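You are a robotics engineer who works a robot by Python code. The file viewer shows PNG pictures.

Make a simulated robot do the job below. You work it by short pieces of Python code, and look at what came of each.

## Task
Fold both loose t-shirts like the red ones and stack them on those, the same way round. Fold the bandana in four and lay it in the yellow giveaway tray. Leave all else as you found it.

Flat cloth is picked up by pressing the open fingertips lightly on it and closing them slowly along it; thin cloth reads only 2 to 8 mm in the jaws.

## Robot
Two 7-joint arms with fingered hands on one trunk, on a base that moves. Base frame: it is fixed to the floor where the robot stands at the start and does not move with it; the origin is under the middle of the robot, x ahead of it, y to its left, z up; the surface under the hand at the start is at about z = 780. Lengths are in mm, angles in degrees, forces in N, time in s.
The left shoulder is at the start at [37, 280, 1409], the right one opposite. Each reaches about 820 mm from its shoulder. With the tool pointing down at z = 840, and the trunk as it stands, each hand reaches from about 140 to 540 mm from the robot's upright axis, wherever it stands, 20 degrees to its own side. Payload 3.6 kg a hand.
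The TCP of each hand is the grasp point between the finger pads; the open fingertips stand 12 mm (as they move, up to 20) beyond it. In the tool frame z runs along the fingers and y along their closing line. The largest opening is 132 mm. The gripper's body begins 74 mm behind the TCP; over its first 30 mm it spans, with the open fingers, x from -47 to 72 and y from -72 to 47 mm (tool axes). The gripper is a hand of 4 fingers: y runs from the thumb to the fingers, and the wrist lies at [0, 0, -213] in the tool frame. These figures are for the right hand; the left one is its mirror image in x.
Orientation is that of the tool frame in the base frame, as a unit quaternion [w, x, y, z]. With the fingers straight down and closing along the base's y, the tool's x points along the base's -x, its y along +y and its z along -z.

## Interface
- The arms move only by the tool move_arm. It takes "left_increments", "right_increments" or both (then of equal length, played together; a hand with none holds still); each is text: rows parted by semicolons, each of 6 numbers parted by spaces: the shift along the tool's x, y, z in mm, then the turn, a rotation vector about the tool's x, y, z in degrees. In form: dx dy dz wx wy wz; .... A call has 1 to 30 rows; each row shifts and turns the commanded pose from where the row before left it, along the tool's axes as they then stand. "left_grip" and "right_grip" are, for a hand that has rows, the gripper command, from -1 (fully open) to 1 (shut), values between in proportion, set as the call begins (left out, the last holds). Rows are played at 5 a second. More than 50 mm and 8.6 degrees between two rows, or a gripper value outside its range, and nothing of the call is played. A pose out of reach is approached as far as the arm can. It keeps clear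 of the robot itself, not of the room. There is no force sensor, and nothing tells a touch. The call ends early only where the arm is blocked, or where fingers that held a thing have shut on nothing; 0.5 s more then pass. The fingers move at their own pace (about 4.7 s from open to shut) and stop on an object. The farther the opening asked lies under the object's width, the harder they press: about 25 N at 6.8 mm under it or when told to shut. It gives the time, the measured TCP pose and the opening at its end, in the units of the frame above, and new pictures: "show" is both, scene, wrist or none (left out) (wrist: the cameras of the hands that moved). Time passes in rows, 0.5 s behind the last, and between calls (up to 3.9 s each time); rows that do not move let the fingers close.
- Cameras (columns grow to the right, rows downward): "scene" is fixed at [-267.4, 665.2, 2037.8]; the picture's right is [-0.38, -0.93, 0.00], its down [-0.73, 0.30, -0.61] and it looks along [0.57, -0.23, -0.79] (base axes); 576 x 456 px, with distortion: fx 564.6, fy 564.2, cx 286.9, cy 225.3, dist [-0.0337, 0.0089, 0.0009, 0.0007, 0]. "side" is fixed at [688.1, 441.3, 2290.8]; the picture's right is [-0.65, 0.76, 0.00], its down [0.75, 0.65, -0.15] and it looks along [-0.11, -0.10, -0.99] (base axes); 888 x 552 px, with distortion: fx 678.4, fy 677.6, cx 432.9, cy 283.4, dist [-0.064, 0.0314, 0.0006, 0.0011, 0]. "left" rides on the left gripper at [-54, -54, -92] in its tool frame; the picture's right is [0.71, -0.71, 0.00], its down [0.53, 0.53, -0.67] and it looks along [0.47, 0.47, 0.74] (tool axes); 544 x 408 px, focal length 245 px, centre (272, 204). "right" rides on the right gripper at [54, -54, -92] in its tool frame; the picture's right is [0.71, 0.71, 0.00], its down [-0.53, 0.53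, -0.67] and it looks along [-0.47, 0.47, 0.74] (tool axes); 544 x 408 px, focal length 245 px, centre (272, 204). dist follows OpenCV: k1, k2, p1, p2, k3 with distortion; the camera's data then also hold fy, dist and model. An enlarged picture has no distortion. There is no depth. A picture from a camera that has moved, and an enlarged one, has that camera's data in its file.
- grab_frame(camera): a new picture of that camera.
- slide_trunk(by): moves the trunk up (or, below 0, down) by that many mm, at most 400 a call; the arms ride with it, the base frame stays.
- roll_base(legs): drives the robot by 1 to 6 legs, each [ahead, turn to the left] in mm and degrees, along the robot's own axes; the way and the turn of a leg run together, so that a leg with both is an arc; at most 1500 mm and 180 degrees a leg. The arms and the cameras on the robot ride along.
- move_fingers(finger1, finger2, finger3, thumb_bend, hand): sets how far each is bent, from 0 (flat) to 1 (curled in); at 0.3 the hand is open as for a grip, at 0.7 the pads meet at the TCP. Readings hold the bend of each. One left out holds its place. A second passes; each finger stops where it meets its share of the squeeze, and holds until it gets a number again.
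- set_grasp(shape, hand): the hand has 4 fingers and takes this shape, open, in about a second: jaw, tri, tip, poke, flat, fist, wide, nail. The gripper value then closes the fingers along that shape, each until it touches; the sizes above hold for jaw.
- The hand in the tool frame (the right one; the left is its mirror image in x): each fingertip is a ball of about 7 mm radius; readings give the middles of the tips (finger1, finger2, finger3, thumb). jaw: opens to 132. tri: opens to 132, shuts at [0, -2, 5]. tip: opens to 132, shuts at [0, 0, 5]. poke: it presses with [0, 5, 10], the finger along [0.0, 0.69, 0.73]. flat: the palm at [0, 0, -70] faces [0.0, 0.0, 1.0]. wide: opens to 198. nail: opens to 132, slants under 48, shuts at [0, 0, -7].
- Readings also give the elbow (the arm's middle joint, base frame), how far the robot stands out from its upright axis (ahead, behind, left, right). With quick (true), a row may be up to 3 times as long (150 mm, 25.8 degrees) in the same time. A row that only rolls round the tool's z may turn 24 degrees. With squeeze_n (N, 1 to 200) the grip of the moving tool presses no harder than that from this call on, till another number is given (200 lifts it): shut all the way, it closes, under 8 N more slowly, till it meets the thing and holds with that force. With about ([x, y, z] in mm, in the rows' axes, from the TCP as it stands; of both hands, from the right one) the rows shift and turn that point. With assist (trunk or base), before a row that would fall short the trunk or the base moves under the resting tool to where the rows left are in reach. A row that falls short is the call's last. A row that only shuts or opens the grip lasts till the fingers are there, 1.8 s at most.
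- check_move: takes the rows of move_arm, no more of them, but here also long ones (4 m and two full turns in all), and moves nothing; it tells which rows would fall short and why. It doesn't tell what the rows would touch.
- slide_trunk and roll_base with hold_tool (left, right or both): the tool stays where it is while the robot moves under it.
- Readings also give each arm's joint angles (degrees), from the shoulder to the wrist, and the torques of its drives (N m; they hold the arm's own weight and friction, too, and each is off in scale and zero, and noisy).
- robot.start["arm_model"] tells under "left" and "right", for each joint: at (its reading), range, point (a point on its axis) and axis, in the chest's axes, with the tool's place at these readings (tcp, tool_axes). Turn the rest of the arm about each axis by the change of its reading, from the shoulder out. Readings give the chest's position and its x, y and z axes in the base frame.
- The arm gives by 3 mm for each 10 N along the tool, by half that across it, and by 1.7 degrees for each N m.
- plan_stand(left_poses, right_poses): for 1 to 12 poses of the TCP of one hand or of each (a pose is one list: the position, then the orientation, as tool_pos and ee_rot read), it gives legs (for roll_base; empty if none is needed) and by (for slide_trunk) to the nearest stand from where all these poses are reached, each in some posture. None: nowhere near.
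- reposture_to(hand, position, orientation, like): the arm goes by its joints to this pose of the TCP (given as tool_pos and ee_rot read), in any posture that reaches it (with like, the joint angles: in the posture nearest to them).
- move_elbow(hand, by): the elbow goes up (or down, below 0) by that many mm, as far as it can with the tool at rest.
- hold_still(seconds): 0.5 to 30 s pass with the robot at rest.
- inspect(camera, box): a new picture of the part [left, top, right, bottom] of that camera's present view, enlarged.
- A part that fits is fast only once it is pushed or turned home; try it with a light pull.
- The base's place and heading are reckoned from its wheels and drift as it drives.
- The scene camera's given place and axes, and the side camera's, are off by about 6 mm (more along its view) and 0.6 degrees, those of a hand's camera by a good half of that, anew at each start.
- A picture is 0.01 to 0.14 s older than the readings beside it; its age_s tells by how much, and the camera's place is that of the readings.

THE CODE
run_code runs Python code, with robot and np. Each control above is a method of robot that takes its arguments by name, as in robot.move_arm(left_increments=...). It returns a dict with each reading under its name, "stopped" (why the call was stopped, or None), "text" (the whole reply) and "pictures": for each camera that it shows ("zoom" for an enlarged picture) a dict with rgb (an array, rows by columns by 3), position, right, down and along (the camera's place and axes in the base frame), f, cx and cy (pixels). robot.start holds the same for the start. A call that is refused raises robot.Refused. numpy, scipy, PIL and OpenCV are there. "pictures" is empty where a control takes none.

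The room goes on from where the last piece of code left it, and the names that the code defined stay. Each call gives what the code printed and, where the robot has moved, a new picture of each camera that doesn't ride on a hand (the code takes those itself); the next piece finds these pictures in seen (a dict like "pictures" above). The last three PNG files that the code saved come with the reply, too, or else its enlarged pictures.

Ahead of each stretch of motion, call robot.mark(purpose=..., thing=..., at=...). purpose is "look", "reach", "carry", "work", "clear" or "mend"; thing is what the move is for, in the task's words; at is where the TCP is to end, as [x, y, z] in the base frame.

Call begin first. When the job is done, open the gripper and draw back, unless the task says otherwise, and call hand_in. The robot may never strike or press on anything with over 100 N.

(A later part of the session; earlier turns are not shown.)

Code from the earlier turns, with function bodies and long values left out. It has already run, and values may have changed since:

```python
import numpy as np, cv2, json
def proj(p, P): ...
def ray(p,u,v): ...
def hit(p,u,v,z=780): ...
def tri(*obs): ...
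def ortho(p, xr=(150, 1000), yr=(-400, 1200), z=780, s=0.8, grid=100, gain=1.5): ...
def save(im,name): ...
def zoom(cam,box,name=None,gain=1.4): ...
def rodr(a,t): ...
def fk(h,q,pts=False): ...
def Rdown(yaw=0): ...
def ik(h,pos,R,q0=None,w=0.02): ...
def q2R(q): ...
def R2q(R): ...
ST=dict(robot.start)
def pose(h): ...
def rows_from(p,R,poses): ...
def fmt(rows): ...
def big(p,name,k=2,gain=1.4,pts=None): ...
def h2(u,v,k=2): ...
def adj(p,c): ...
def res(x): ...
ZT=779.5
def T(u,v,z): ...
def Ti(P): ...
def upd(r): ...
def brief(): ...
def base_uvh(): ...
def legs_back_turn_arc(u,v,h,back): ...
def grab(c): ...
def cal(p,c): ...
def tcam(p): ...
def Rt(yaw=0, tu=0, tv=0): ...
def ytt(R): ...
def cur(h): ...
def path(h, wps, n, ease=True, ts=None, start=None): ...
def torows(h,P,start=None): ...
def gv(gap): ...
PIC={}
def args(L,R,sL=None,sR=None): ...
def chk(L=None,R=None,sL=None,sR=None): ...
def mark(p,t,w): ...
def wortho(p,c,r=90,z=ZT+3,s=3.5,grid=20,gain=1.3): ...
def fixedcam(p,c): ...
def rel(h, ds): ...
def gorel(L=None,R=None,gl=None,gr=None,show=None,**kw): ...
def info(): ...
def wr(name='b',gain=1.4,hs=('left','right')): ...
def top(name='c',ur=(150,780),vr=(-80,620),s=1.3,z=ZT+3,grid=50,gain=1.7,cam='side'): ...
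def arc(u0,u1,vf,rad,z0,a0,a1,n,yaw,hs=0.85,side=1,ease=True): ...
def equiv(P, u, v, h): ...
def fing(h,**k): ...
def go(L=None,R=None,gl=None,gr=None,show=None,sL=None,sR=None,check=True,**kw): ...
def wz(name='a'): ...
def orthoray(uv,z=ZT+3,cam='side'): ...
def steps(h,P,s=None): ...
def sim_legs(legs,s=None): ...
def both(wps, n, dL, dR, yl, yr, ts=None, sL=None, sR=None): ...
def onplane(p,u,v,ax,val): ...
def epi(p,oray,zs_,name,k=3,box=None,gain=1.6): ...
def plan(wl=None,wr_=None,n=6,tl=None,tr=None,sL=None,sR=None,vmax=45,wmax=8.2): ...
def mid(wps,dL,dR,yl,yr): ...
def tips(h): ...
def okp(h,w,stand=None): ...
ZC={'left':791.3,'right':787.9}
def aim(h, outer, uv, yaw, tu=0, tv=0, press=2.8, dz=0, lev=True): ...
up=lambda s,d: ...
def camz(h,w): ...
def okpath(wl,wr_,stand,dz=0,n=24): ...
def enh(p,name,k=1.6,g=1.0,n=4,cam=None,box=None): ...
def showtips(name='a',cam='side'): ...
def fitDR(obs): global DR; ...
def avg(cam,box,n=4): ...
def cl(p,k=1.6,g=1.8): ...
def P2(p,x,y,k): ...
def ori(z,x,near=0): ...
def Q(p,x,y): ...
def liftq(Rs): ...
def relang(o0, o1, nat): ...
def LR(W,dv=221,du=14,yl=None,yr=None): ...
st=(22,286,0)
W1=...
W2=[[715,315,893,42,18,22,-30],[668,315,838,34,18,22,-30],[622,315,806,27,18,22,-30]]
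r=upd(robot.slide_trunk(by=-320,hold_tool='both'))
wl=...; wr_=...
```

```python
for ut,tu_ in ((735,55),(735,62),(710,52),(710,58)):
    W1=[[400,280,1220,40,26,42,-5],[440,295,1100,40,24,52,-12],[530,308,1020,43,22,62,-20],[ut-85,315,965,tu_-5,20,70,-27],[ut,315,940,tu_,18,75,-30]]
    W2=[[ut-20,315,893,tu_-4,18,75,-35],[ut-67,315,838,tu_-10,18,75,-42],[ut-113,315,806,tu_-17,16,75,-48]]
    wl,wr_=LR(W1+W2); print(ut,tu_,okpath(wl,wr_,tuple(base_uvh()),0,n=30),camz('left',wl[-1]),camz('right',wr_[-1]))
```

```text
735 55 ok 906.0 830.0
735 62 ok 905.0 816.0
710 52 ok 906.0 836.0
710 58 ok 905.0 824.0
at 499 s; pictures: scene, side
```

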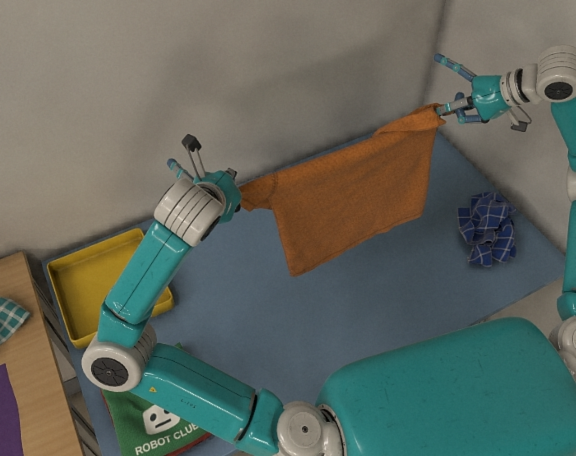

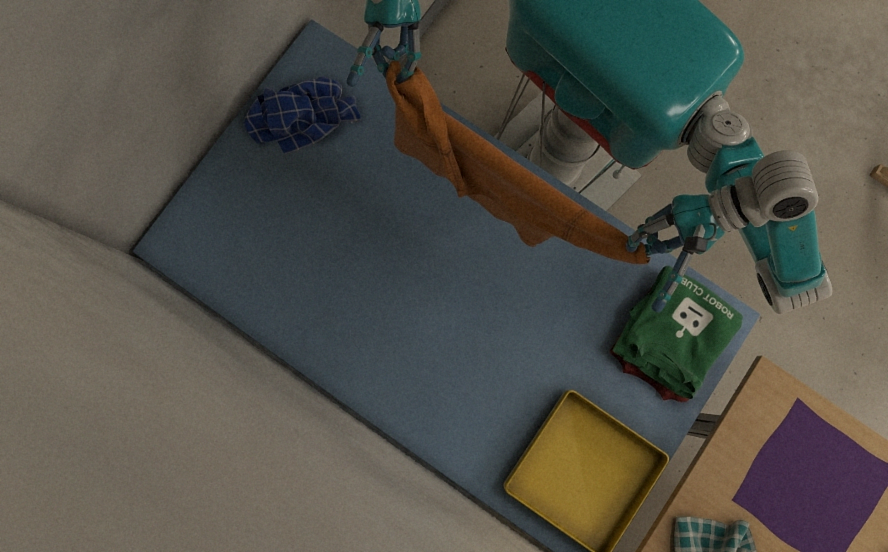

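```python
ut,tu_=725,54
W1=[[400,278,1220,40,26,42,-5],[440,290,1100,40,24,52,-12],[530,302,1020,43,22,60,-20],[ut-85,307,965,tu_-5,20,66,-27],[ut,307,940,tu_,18,70,-30]]
wl,wr_=LR(W1)
L,R=plan(wl,wr_,n=18); print(len(L),chk(L,R))
mark('carry','orange t-shirt',wl[-1][:3])
fing('left',finger1=0.45)
r=go(L,R,show='wrist')
print(cur('left').round(0),cur('right').round(0),ST['left_bend'],ST['right_bend'])
wr('b',1.3)
a=avg('side',[270,170,600,420]); save(cl(a,1.4,1.9),'a')
```

```text
18 True
left [0.33, 0.68, 1.0, 0.73] [[-66.8, 0.3, 7.0], [-0.4, 10.1, 6.2], [-16.6, -0.9, -38.4], [-0.4, -2.5, 1.9]]
[740. 527. 942.  69.  54. -18.] [711.  88. 940. -30.  54.  18.] [0.45, 0.68, 1.0, 0.69] [1.0, 0.68, 0.01, 0.7]
at 506 s; pictures: scene, side, b.png, a.png
```

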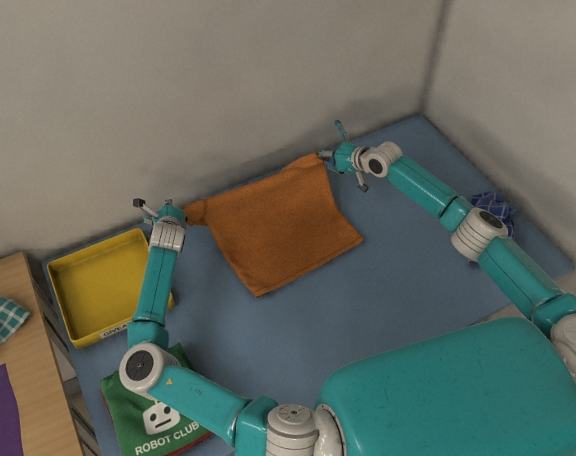

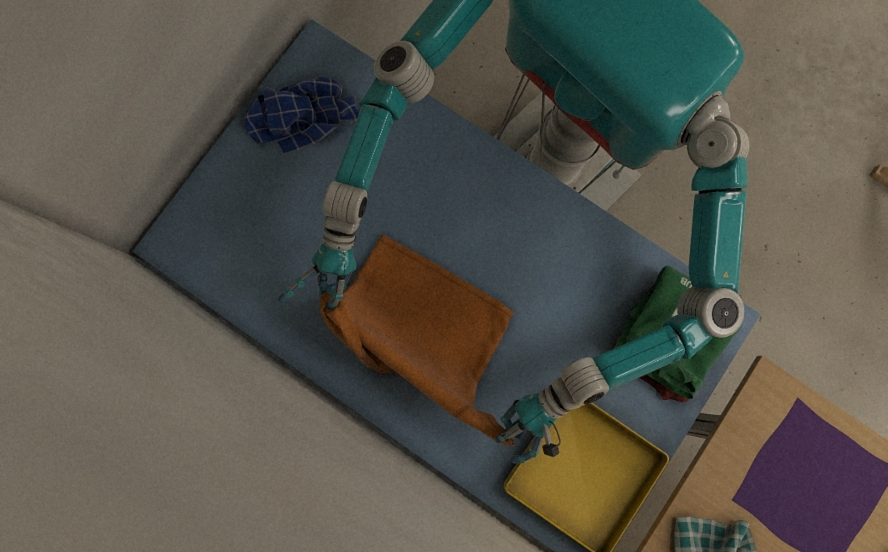

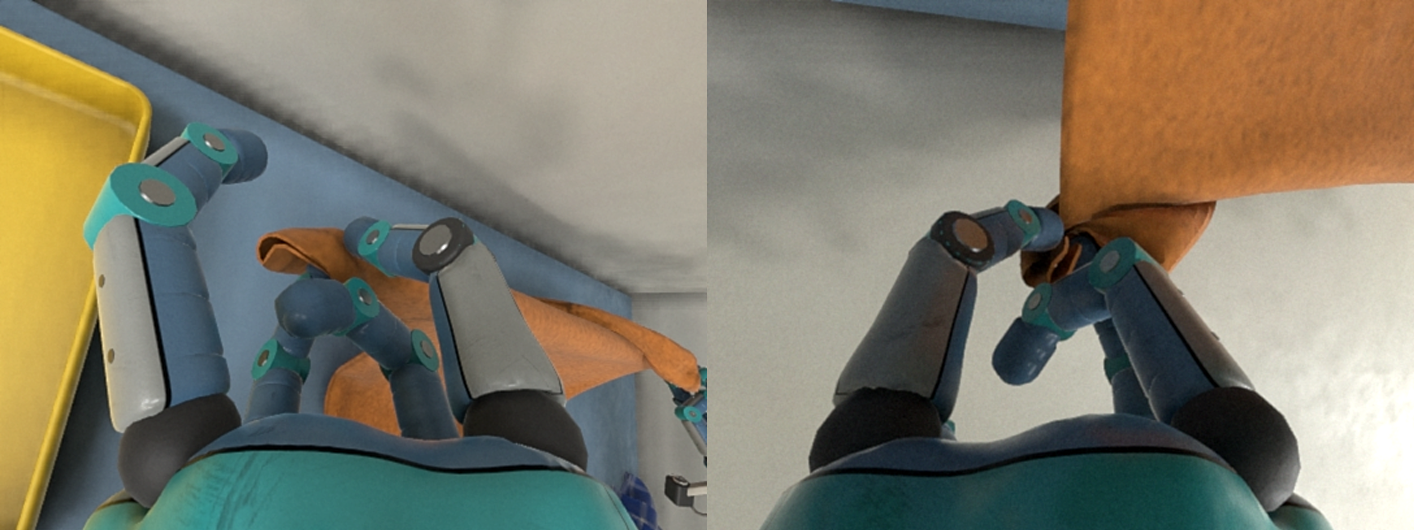

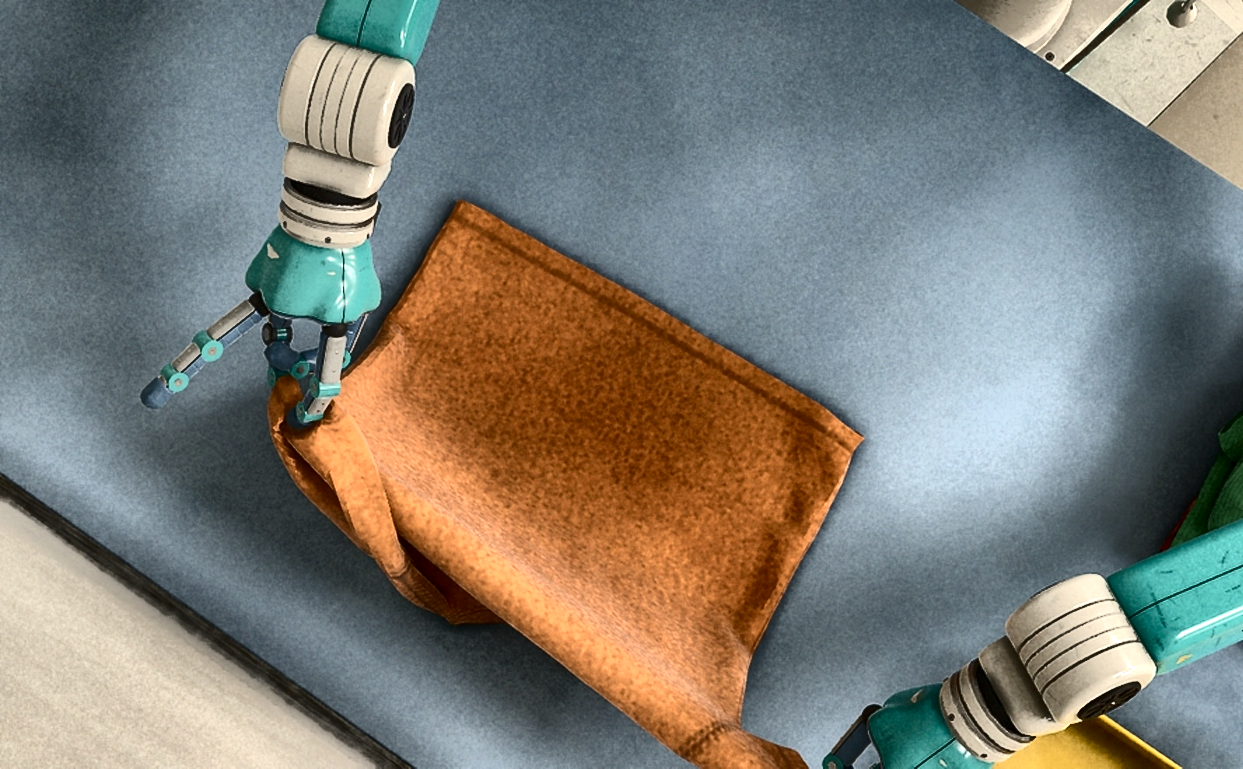

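```python
W2=[[719,307,912,52,18,70,-32],[690,307,882,48,17,70,-37],[645,307,845,42,16,70,-43],[603,307,814,36,15,70,-48]]
wl,wr_=LR(W2)
L,R=plan(wl,wr_,n=10); print(len(L),chk(L,R),camz('right',wr_[-1]))
mark('carry','orange t-shirt',wl[-1][:3])
r=go(L,R,show='wrist')
print(cur('left').round(0),cur('right').round(0),ST['left_bend'],ST['right_bend'],tips('left').round(0),tips('right').round(0))
wr('b',1.3)
top('a',ur=(350,870),vr=(-60,620),s=1.6,gain=2.0)
```

```text
10 True 842.0
[618. 527. 814.  70.  36. -16.] [588.  84. 814. -48.  36.  15.] [0.45, 0.68, 1.0, 0.69] [1.0, 0.68, 0.01, 0.7] [[637. 571. 808.]
 [614. 528. 804.]
 [602. 552. 844.]
 [622. 526. 815.]] [[577.  62. 847.]
 [597.  91. 816.]
 [641.   6. 842.]
 [587.  81. 808.]]
at 509 s; pictures: scene, side, b.png, a.png
```

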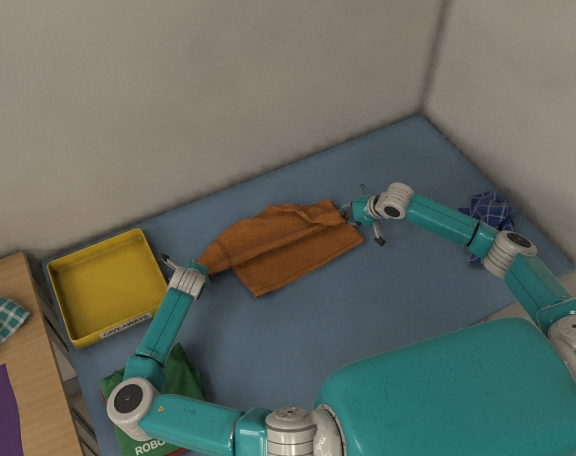

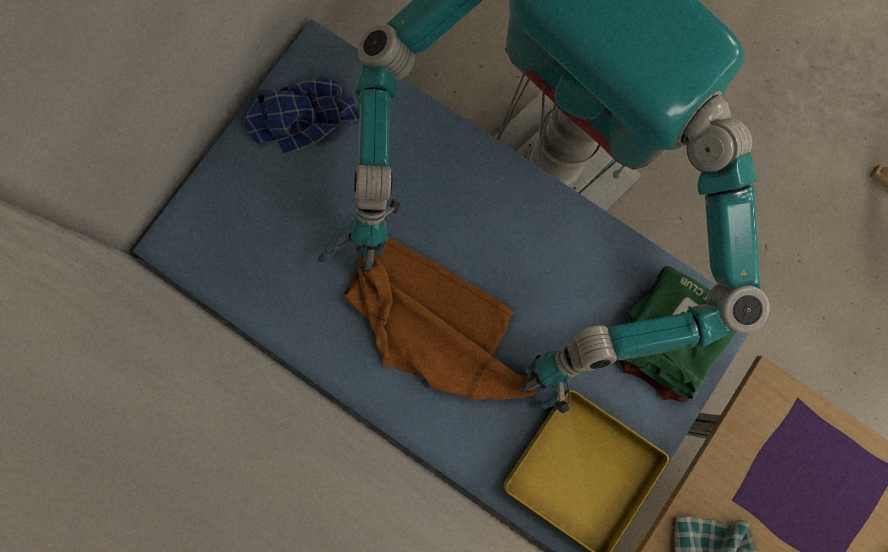

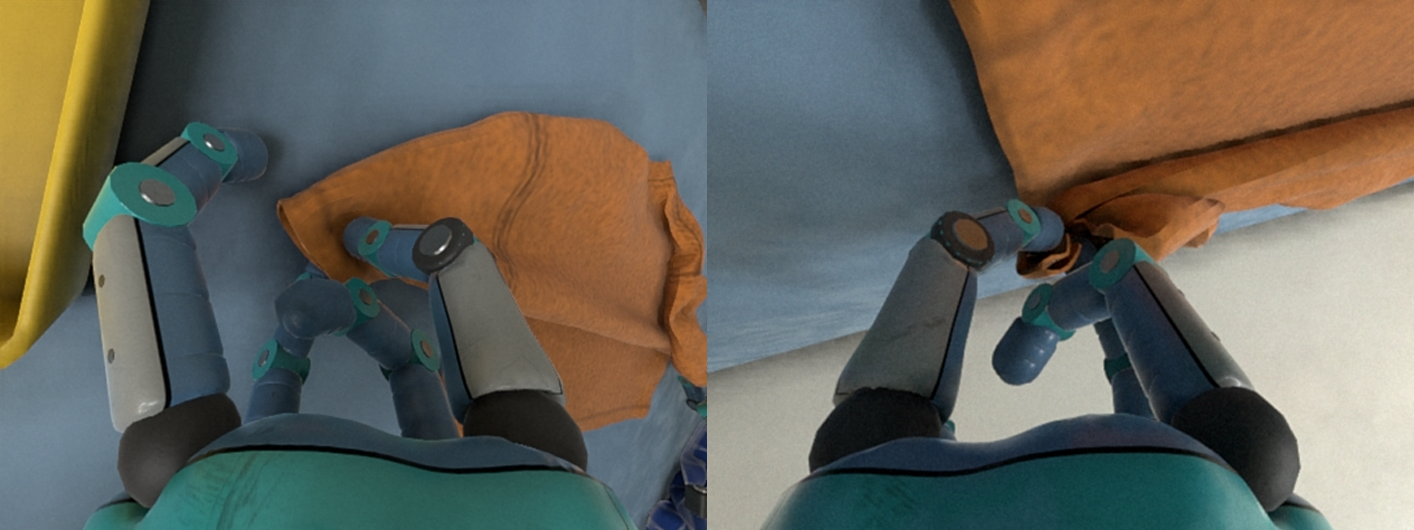

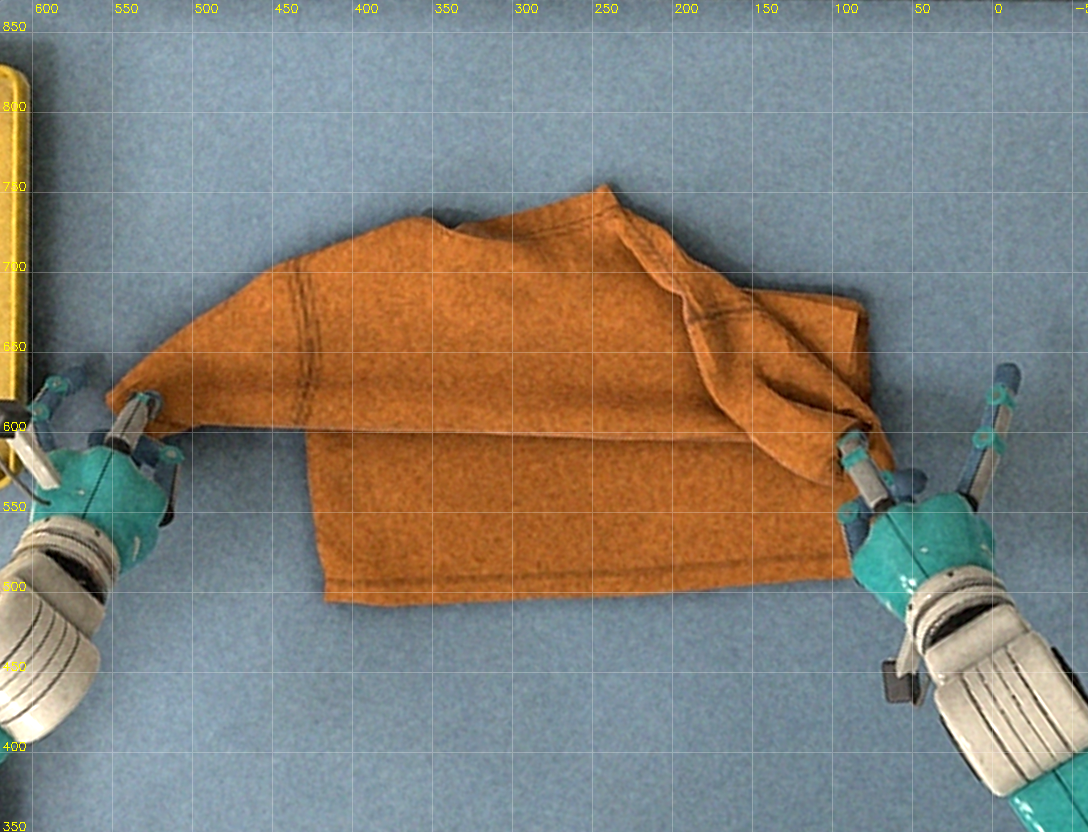

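```python
mark('clear','orange t-shirt',[560,540,870])
fing('left',finger2=0.57,thumb_bend=0.55); fing('right',finger2=0.55,thumb_bend=0.56)
wl=[[596,538,838,74,34,-15],[560,510,885,105,26,-9],[520,440,895,150,16,-3],[510,400,870,180,10,0]]
wr_=[[570,70,838,-46,35,14],[545,58,875,-32,30,9],[525,75,885,-14,24,4],[520,100,870,0,20,0]]
L,R=plan(wl,wr_,n=12); print(len(L),chk(L,R))
mark('reach','orange t-shirt',wl[-1][:3])
r=go(L,R,show='wrist')
print(cur('left').round(0),cur('right').round(0),ST['left_joint angles'])
wr('b',1.3)
top('a',ur=(350,870),vr=(-60,620),s=1.6,gain=2.0)
```

```text
left [0.45, 0.56, 1.0, 0.56] [[-48.0, 0.5, 5.0], [-0.3, 28.9, 4.4], [-16.6, -0.9, -38.4], [-0.4, -30.6, 5.4]]
right [1.0, 0.55, 0.01, 0.56] [[-17.0, 0.0, -37.5], [-0.1, 30.4, 4.8], [-98.3, -0.5, -10.5], [-0.4, -28.4, 3.7]]
19 True
[510. 400. 870. 180.  10.   0.] [520. 100. 870.  -0.  20.   0.] [66.0, 45.4, -46.3, 96.9, 67.2, -102.4, -22.7]
at 516 s; pictures: scene, side, b.png, a.png
```

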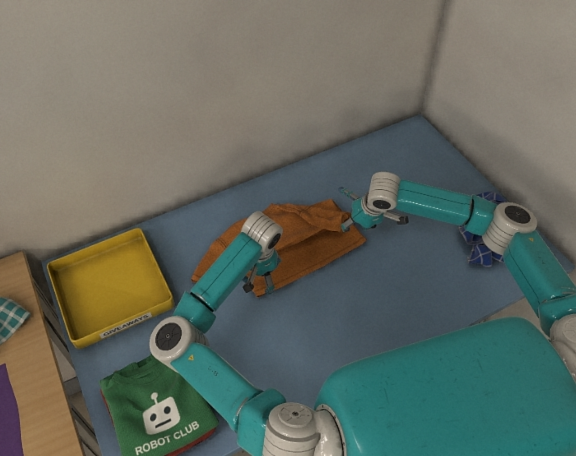

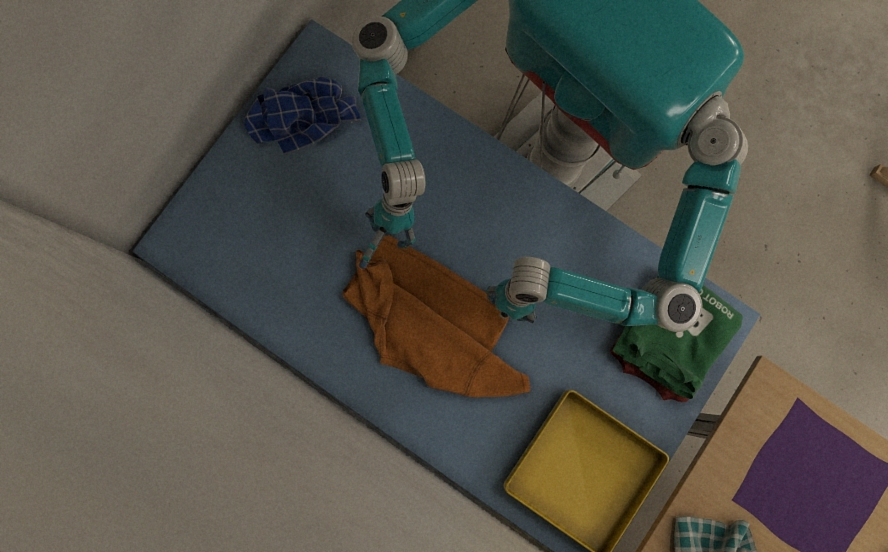

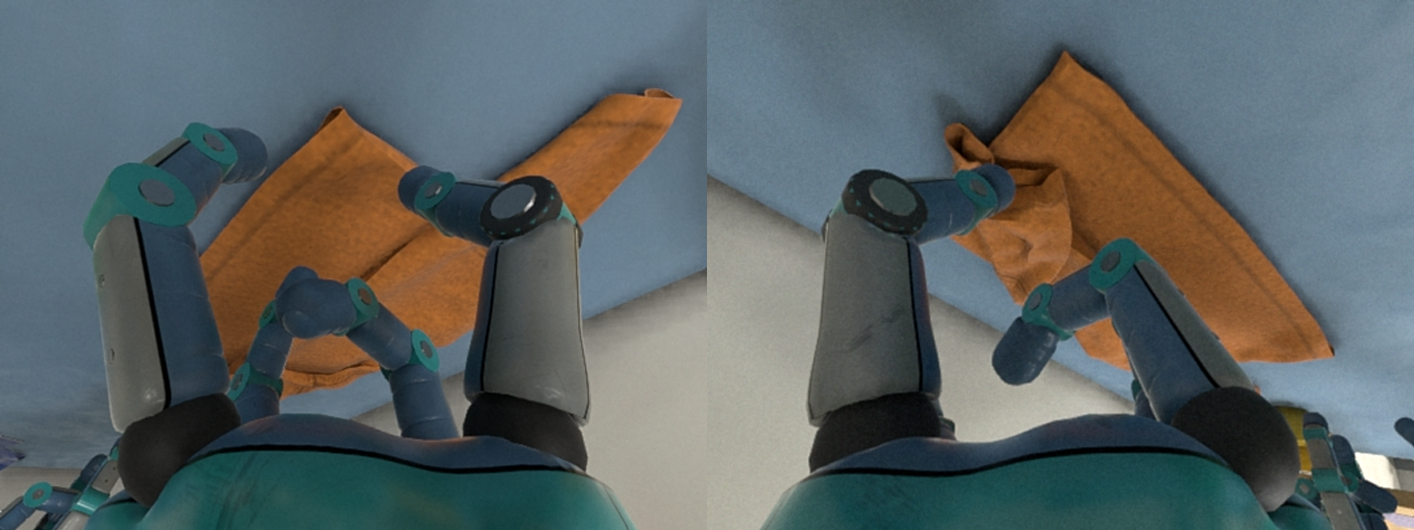

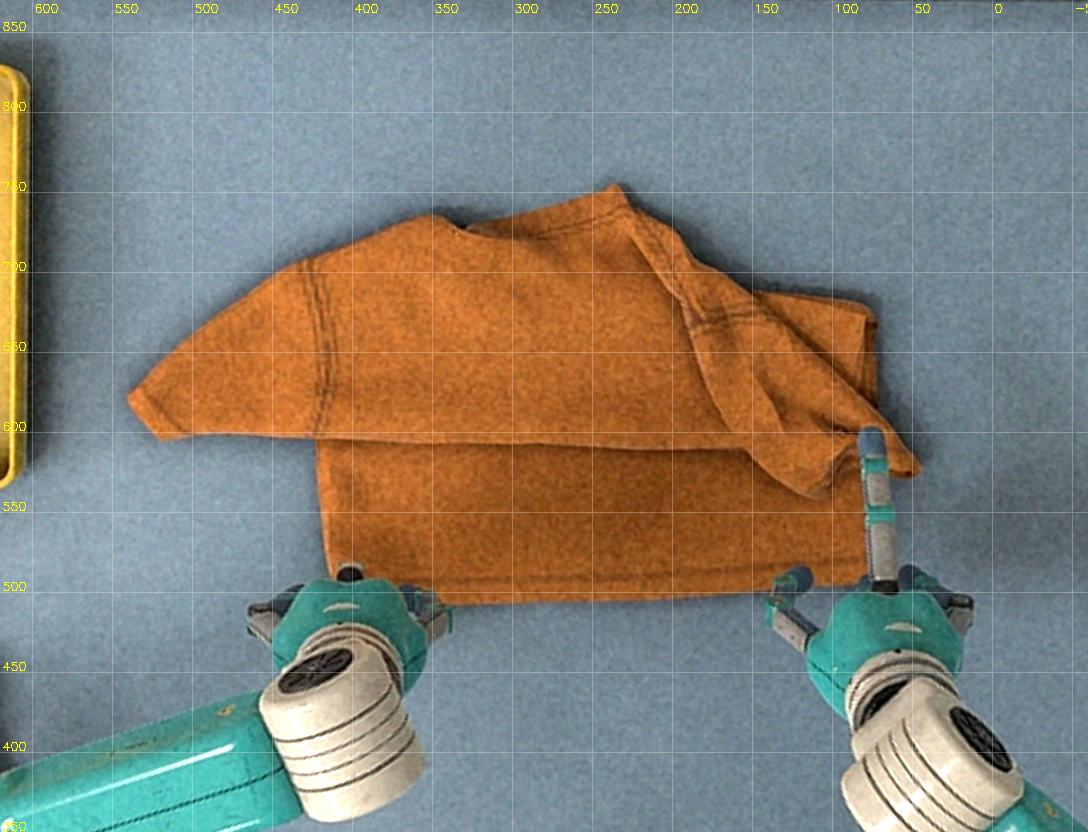

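```python
a=wortho(PIC['left'],(520,390),r=75,z=ZT+5,s=4); b=wortho(PIC['right'],(530,95),r=75,z=ZT+5,s=4)
save(np.hstack([a,b]),'a'); print(ZC)
```

```text
{'left': 791.3, 'right': 787.9}
at 516 s; pictures: a.png
```

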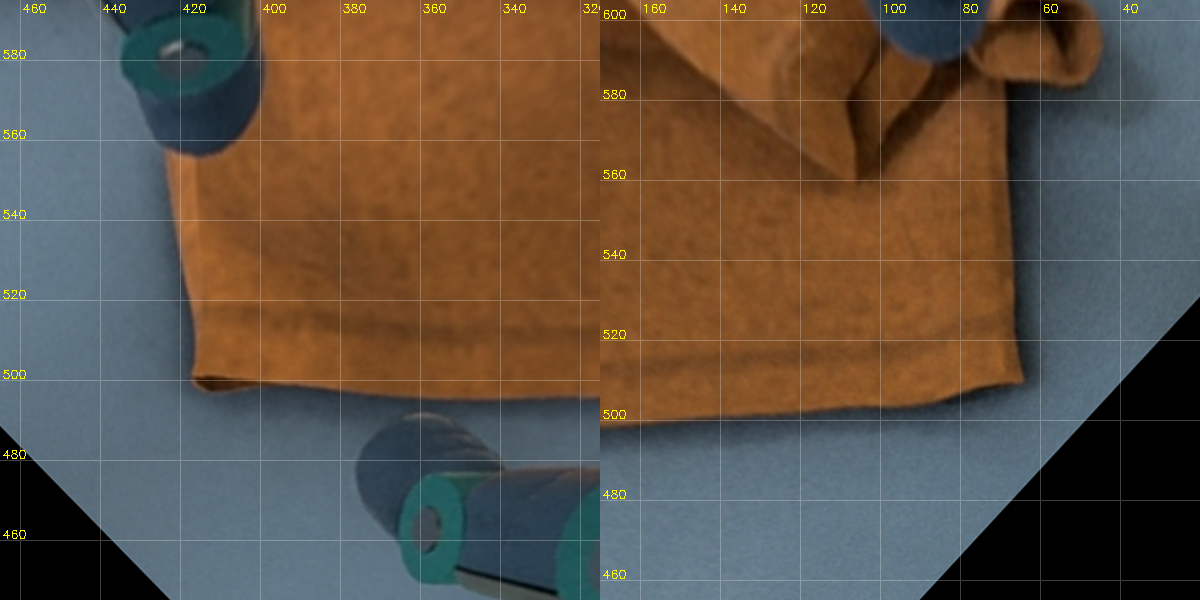

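```python
mark('reach','orange t-shirt',[518,382,793])
fing('left',finger1=1.0,finger3=0.0)
gl=aim('left',3,(517,411),180,10,0,press=2.6,lev=False); gr=aim('right',3,(525,72),0,20,0,press=2.6,lev=False)
print(np.round(gl,1),np.round(gr,1))
L,R=plan([up(gl,22),gl],[up(gr,22),gr],n=6,tl=[0.55,1],tr=[0.55,1]) if False else plan([up(gl,22),gl],[up(gr,22),gr],n=6)
r=go(L,R,show='wrist')
print(tips('left').round(1),tips('right').round(1),ST['left_bend'],ST['right_bend'])
wz('a')
```

```text
left [0.73, 0.56, 0.75, 0.56] [[-8.3, 0.0, -4.5], [-0.3, 28.9, 4.4], [5.9, 0.6, -5.7], [-0.4, -30.6, 5.4]]
[516.5 380.4 794.1 180.   10.    0. ] [523.5 102.  789.8   0.   20.    0. ]
[[527.4 380.5 839.2]
 [517.8 350.8 793.5]
 [597.1 380.3 814.2]
 [517.7 410.3 792.9]] [[526.2 102.4 832.3]
 [525.5 132.9 786.6]
 [611.8 101.9 835. ]
 [524.7  72.2 786.9]] [1.0, 0.56, 0.22, 0.55] [1.0, 0.55, 0.01, 0.56]
at 519 s; pictures: scene, side, a.png
```

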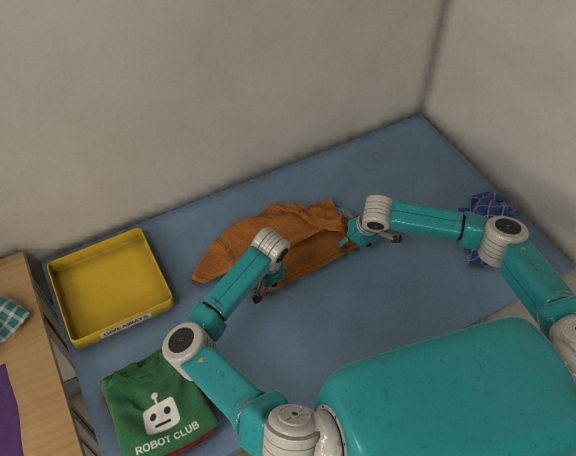

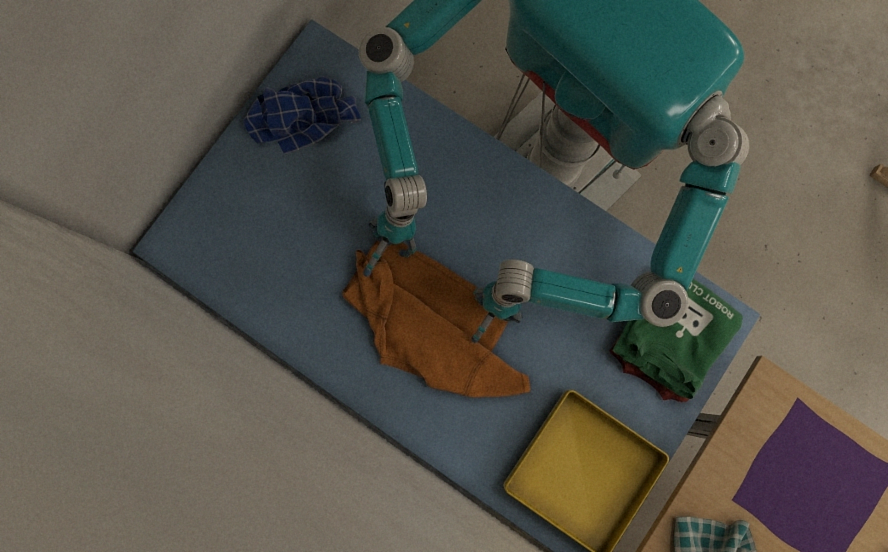

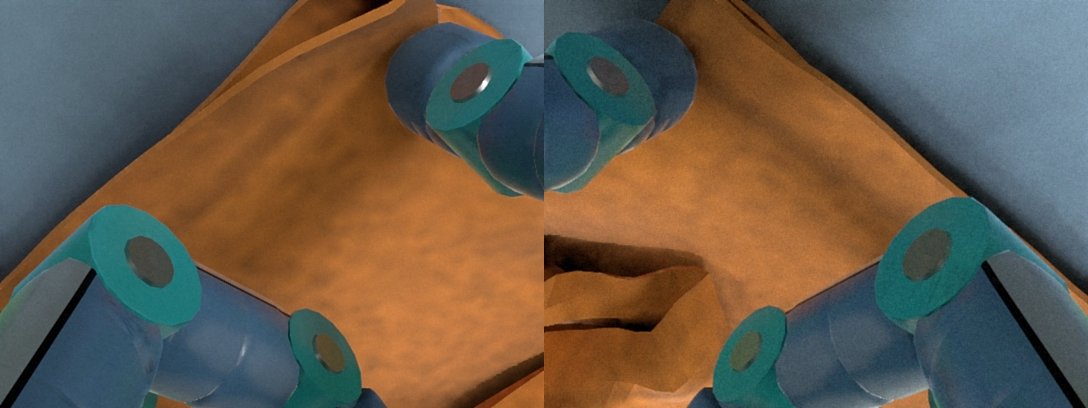

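```python
print(cur('left').round(1),cur('right').round(1),ST['left_joint torques'],ST['right_joint torques'])
r=upd(robot.check_move(left_increments='0 0 0 0 0 0')); print(r['text'][:600])
```

```text
[517.1 379.7 797.8 180.4  10.3  -0. ] [523.2 102.3 791.2  -0.   20.2  -0.3] [7.02, 5.28, 2.34, 2.59, 0.23, -0.22, -0.08] [13.81, 2.62, 4.57, 1.04, -0.06, -0.03, -0.09]
every row is in reach
left fingertips at the last pose, as now bent (base frame): [[488.0, 429.0, 835.0], [482.0, 398.0, 789.0], [561.0, 436.0, 812.0], [476.0, 458.0, 789.0]]
at 519 s; pictures: scene, side
```

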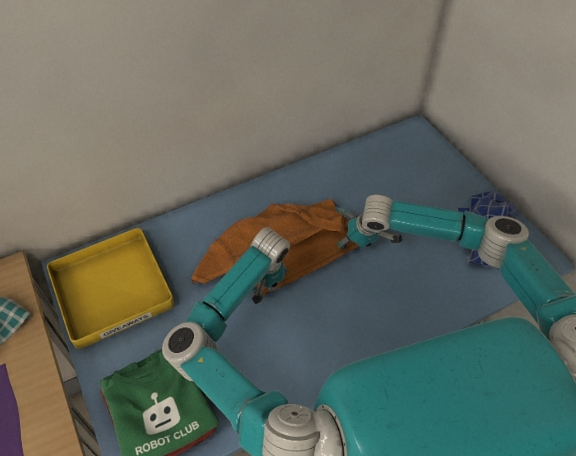

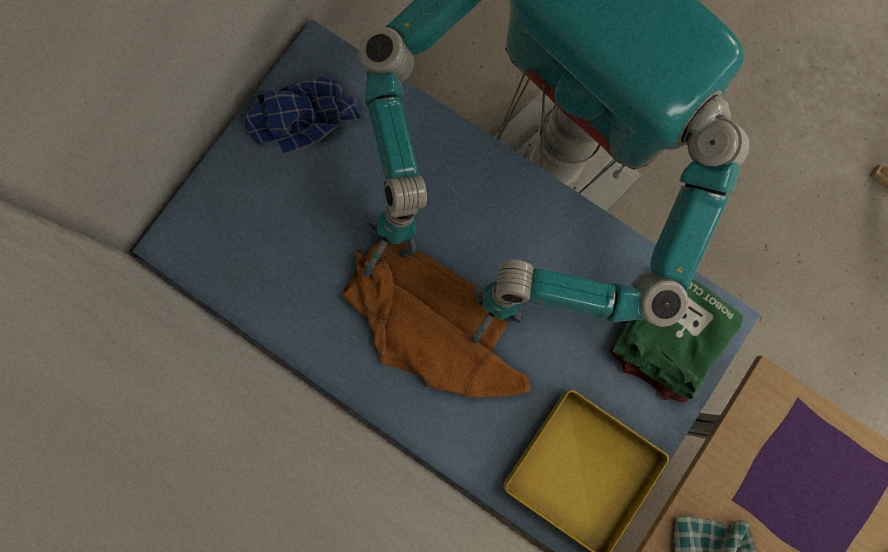

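```python
ZC['left']=793.8
p_,R_=pose('left'); d=R_.T@np.array([0,0,2.2])
r=upd(robot.move_arm(left_increments=' '.join('%.2f'%x for x in d)+' 0 0 0'))
fing('left',finger2=0.74,thumb_bend=0.735); fing('right',finger2=0.74,thumb_bend=0.735)
wz('a')
print(cur('left').round(1),cur('right').round(1))
```

```text
left [1.0, 0.67, 0.01, 0.74] [[17.6, -0.7, -38.9], [0.0, 11.4, 4.4], [97.8, 0.1, -11.8], [0.2, -4.7, 4.8]]
right [1.0, 0.64, 0.01, 0.76] [[-17.0, 0.0, -37.5], [0.6, 15.2, 6.5], [-98.3, -0.5, -10.5], [-0.8, -0.1, 1.1]]
[517.  378.6 798.  180.4  10.2  -0.3] [524.  104.6 792.7   0.2  20.3   0.2]
at 523 s; pictures: scene, side, a.png
```

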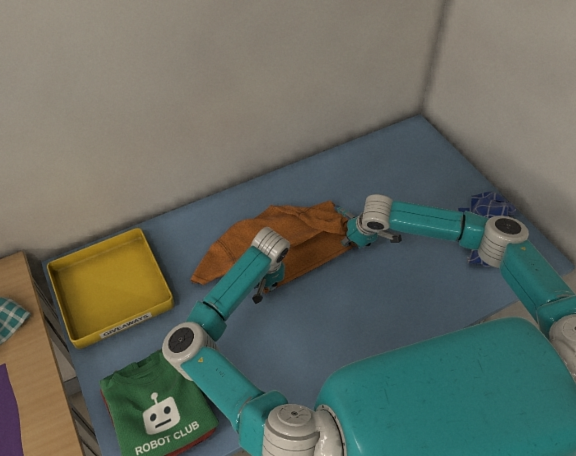

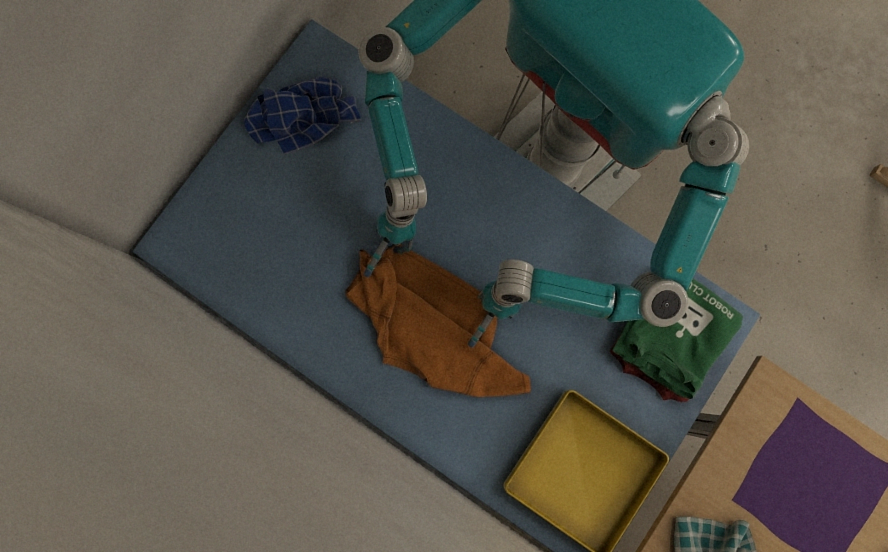

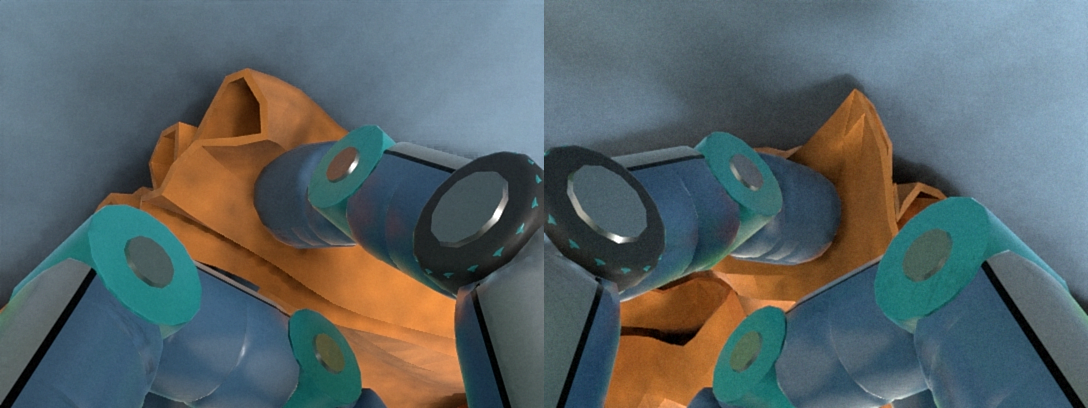

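```python
def cmd(h):
    return None
sL=list(gl); sL[2]+=2.2; sR=list(gr)
wl=[[508,383,850,180,10,0],[460,395,920,180,10,0],[380,415,925,180,10,0],[295,425,865,180,10,0],[243,427,806,180,10,0]]
wr_=[[512,105,846,0,19,0],[462,117,916,0,17,0],[382,137,921,0,14,0],[297,147,861,0,12,0],[245,149,802,0,10,0]]
L,R=plan(wl,wr_,n=16,sL=sL,sR=sR); print(len(L),chk(L,R,sL,sR))
mark('work','orange t-shirt',wl[-1][:3])
r=go(L,R,show='wrist',sL=sL,sR=sR)
print(cur('left').round(0),cur('right').round(0),ST['left_bend'],ST['right_bend'])
wr('b',1.3)
top('a',ur=(170,830),vr=(-60,620),s=1.5,gain=2.0)
```

```text
left hand would fall short: row 13, 14, 15, 16 (row 13: joint 4, 6 at its end (1 is at the shoulder); short by 26.0 mm and 0.0 degrees; the last pose is in reach with the trunk moved by 100.0 mm; with assist the robot looks for a place from which the rows are in reach)
16 False
left hand would fall short: row 13, 14, 15, 16 (row 13: joint 4, 6 at its end (1 is at the shoulder); short by 26.0 mm and 0.0 degrees; the last pose is in reach with the trunk moved by 100.0 mm; with assist the robot looks for a place from which the rows are in reach)
Traceback (most recent call last):
  File "code190", line 8, in <module>
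    r=go(L,R,show='wrist',sL=sL,sR=sR)
  File "code30", line 4, in go
    if check and not chk(L,R,sL,sR): raise RuntimeError('out of reach')
                                     ^^^^^^^^^^^^^^^^^^^^^^^^^^^^^^^^^^
RuntimeError: out of reach
at 523 s; pictures: scene, side
```

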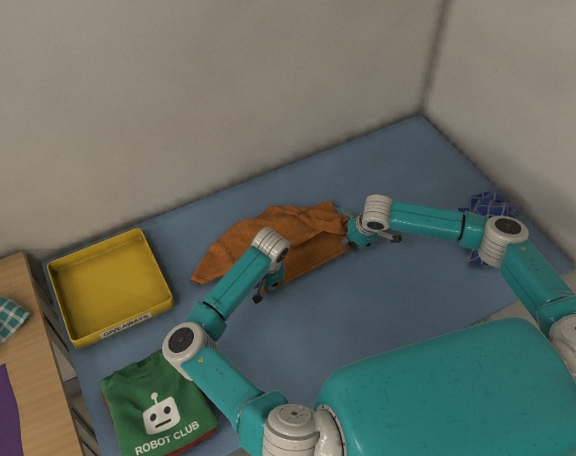

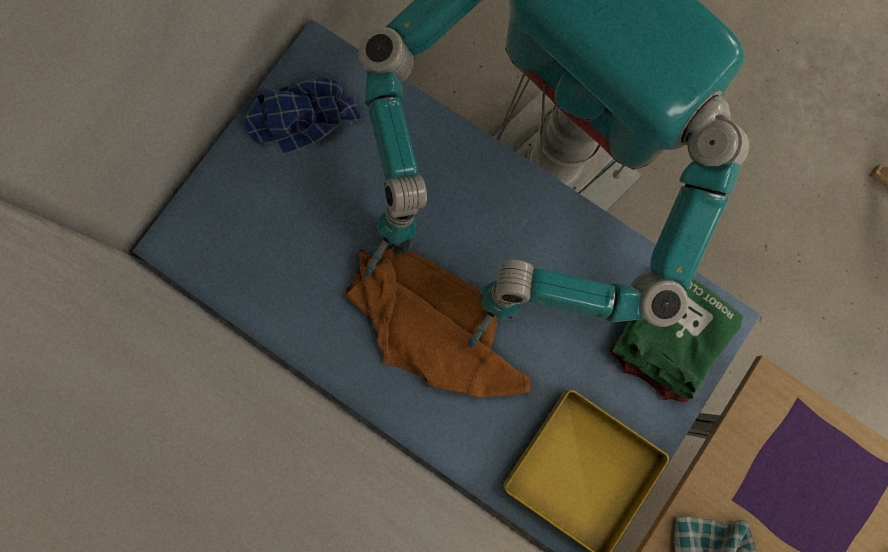

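```python
wl=[[508,383,850,180,10,0],[460,395,920,180,7,0],[380,415,925,180,2,0],[297,425,865,180,-3,0],[247,427,806,180,-5,0]]
wr_=[[512,105,846,0,19,0],[462,117,916,0,16,0],[382,137,921,0,11,0],[299,147,861,0,6,0],[249,149,802,0,3,0]]
L,R=plan(wl,wr_,n=16,sL=sL,sR=sR); ok=chk(L,R,sL,sR); print(len(L),ok)
if ok:
    mark('work','orange t-shirt',wl[-1][:3])
    r=go(L,R,show='wrist',sL=sL,sR=sR)
    print(cur('left').round(0),cur('right').round(0),ST['left_bend'],ST['right_bend'])
    wr('b',1.3)
    top('a',ur=(170,830),vr=(-60,620),s=1.5,gain=2.0)
```

```text
16 True
[247. 425. 805. 180.  -5.  -0.] [249. 148. 802.   0.   3.  -0.] [1.0, 0.67, 0.01, 0.71] [1.0, 0.67, 0.01, 0.73]
at 527 s; pictures: scene, side, b.png, a.png
```

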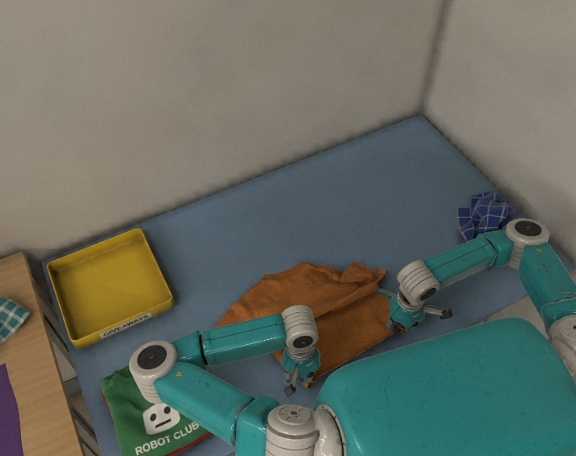

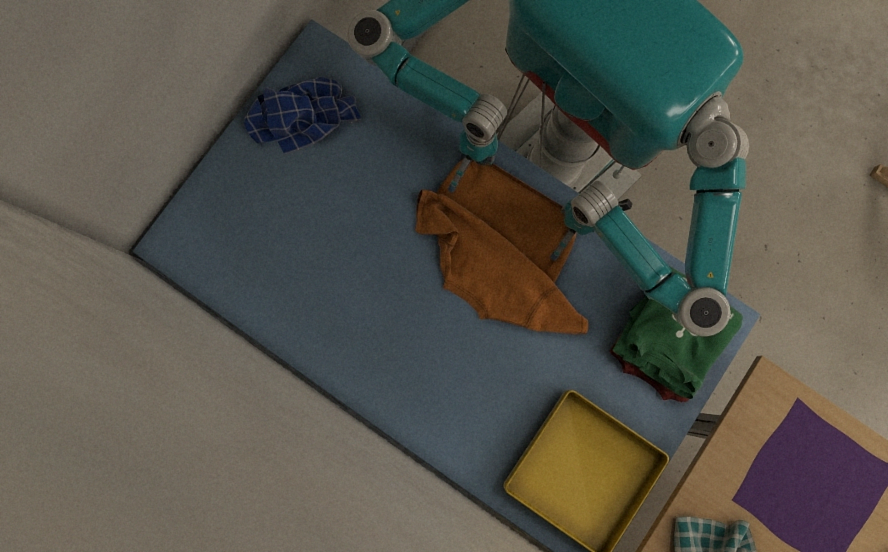

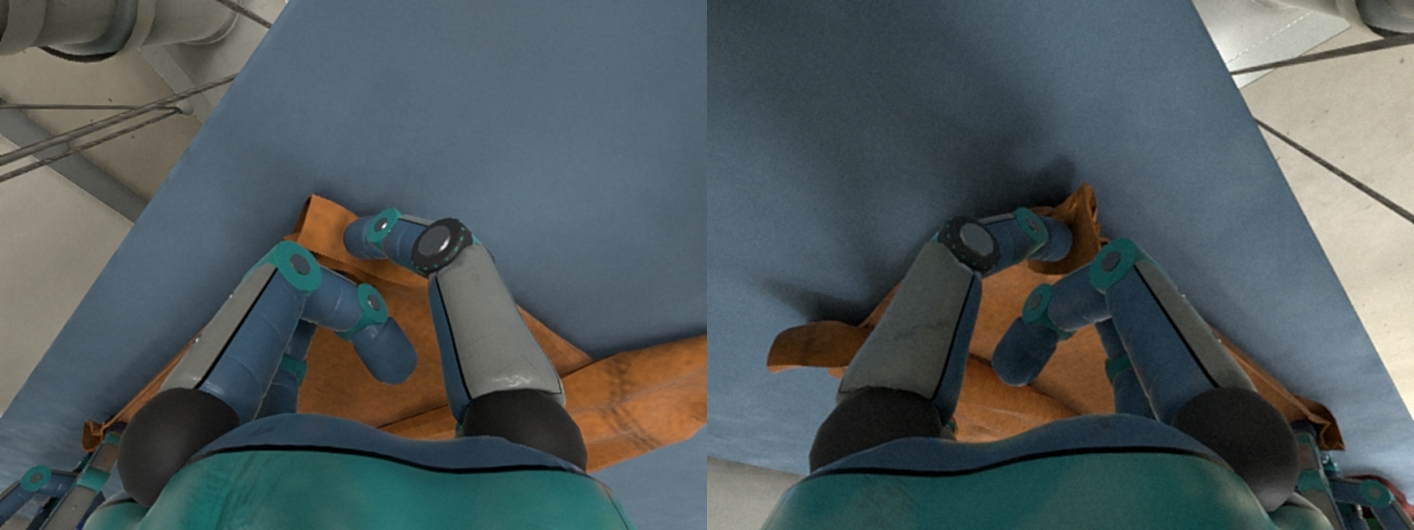

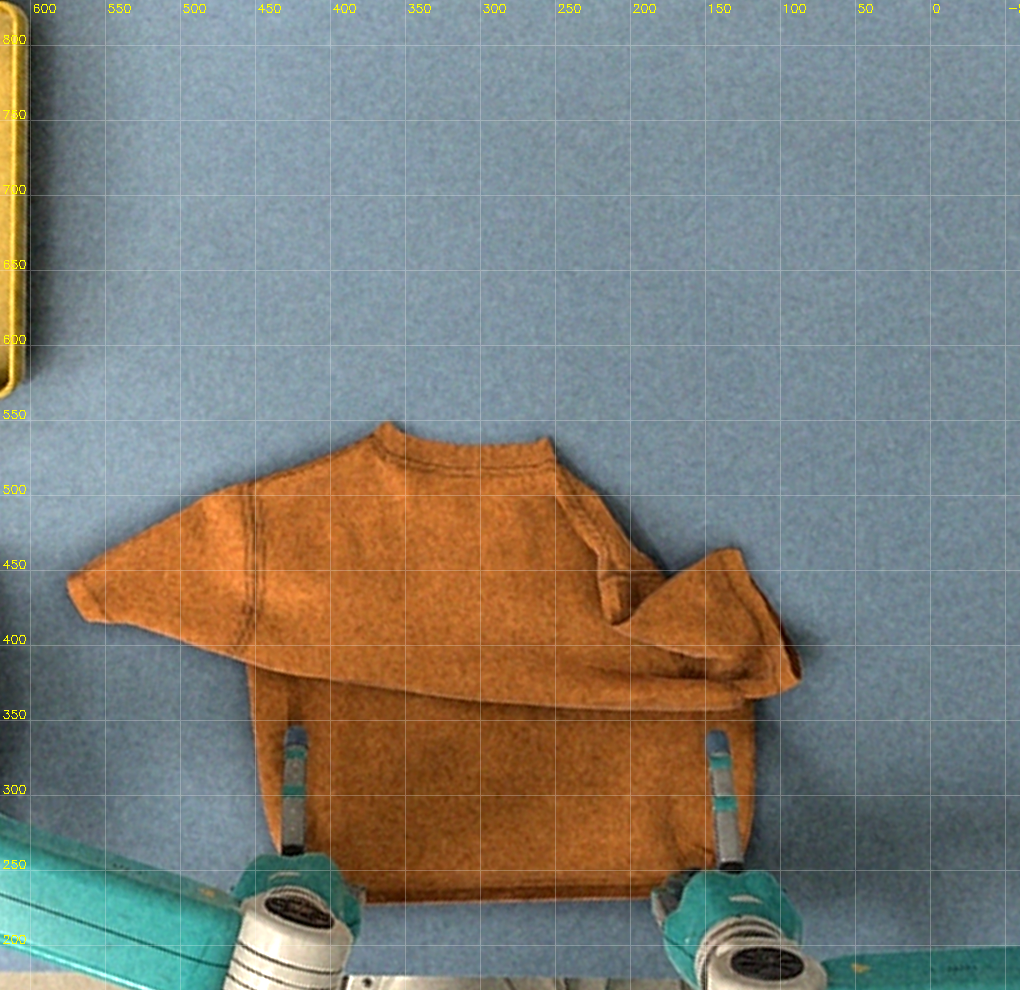

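```python
a=avg('side',[405,175,515,300]); save(cl(a,1.3,2.0),'a')
b=avg('scene',[290,235,410,325]); save(cl(b,1.8,1.5),'b')
top('c',ur=(340,580),vr=(60,340),s=3.6,z=ZT+8,gain=2.1,grid=20)
```

```text
at 527 s; pictures: a.png, b.png, c.png
```

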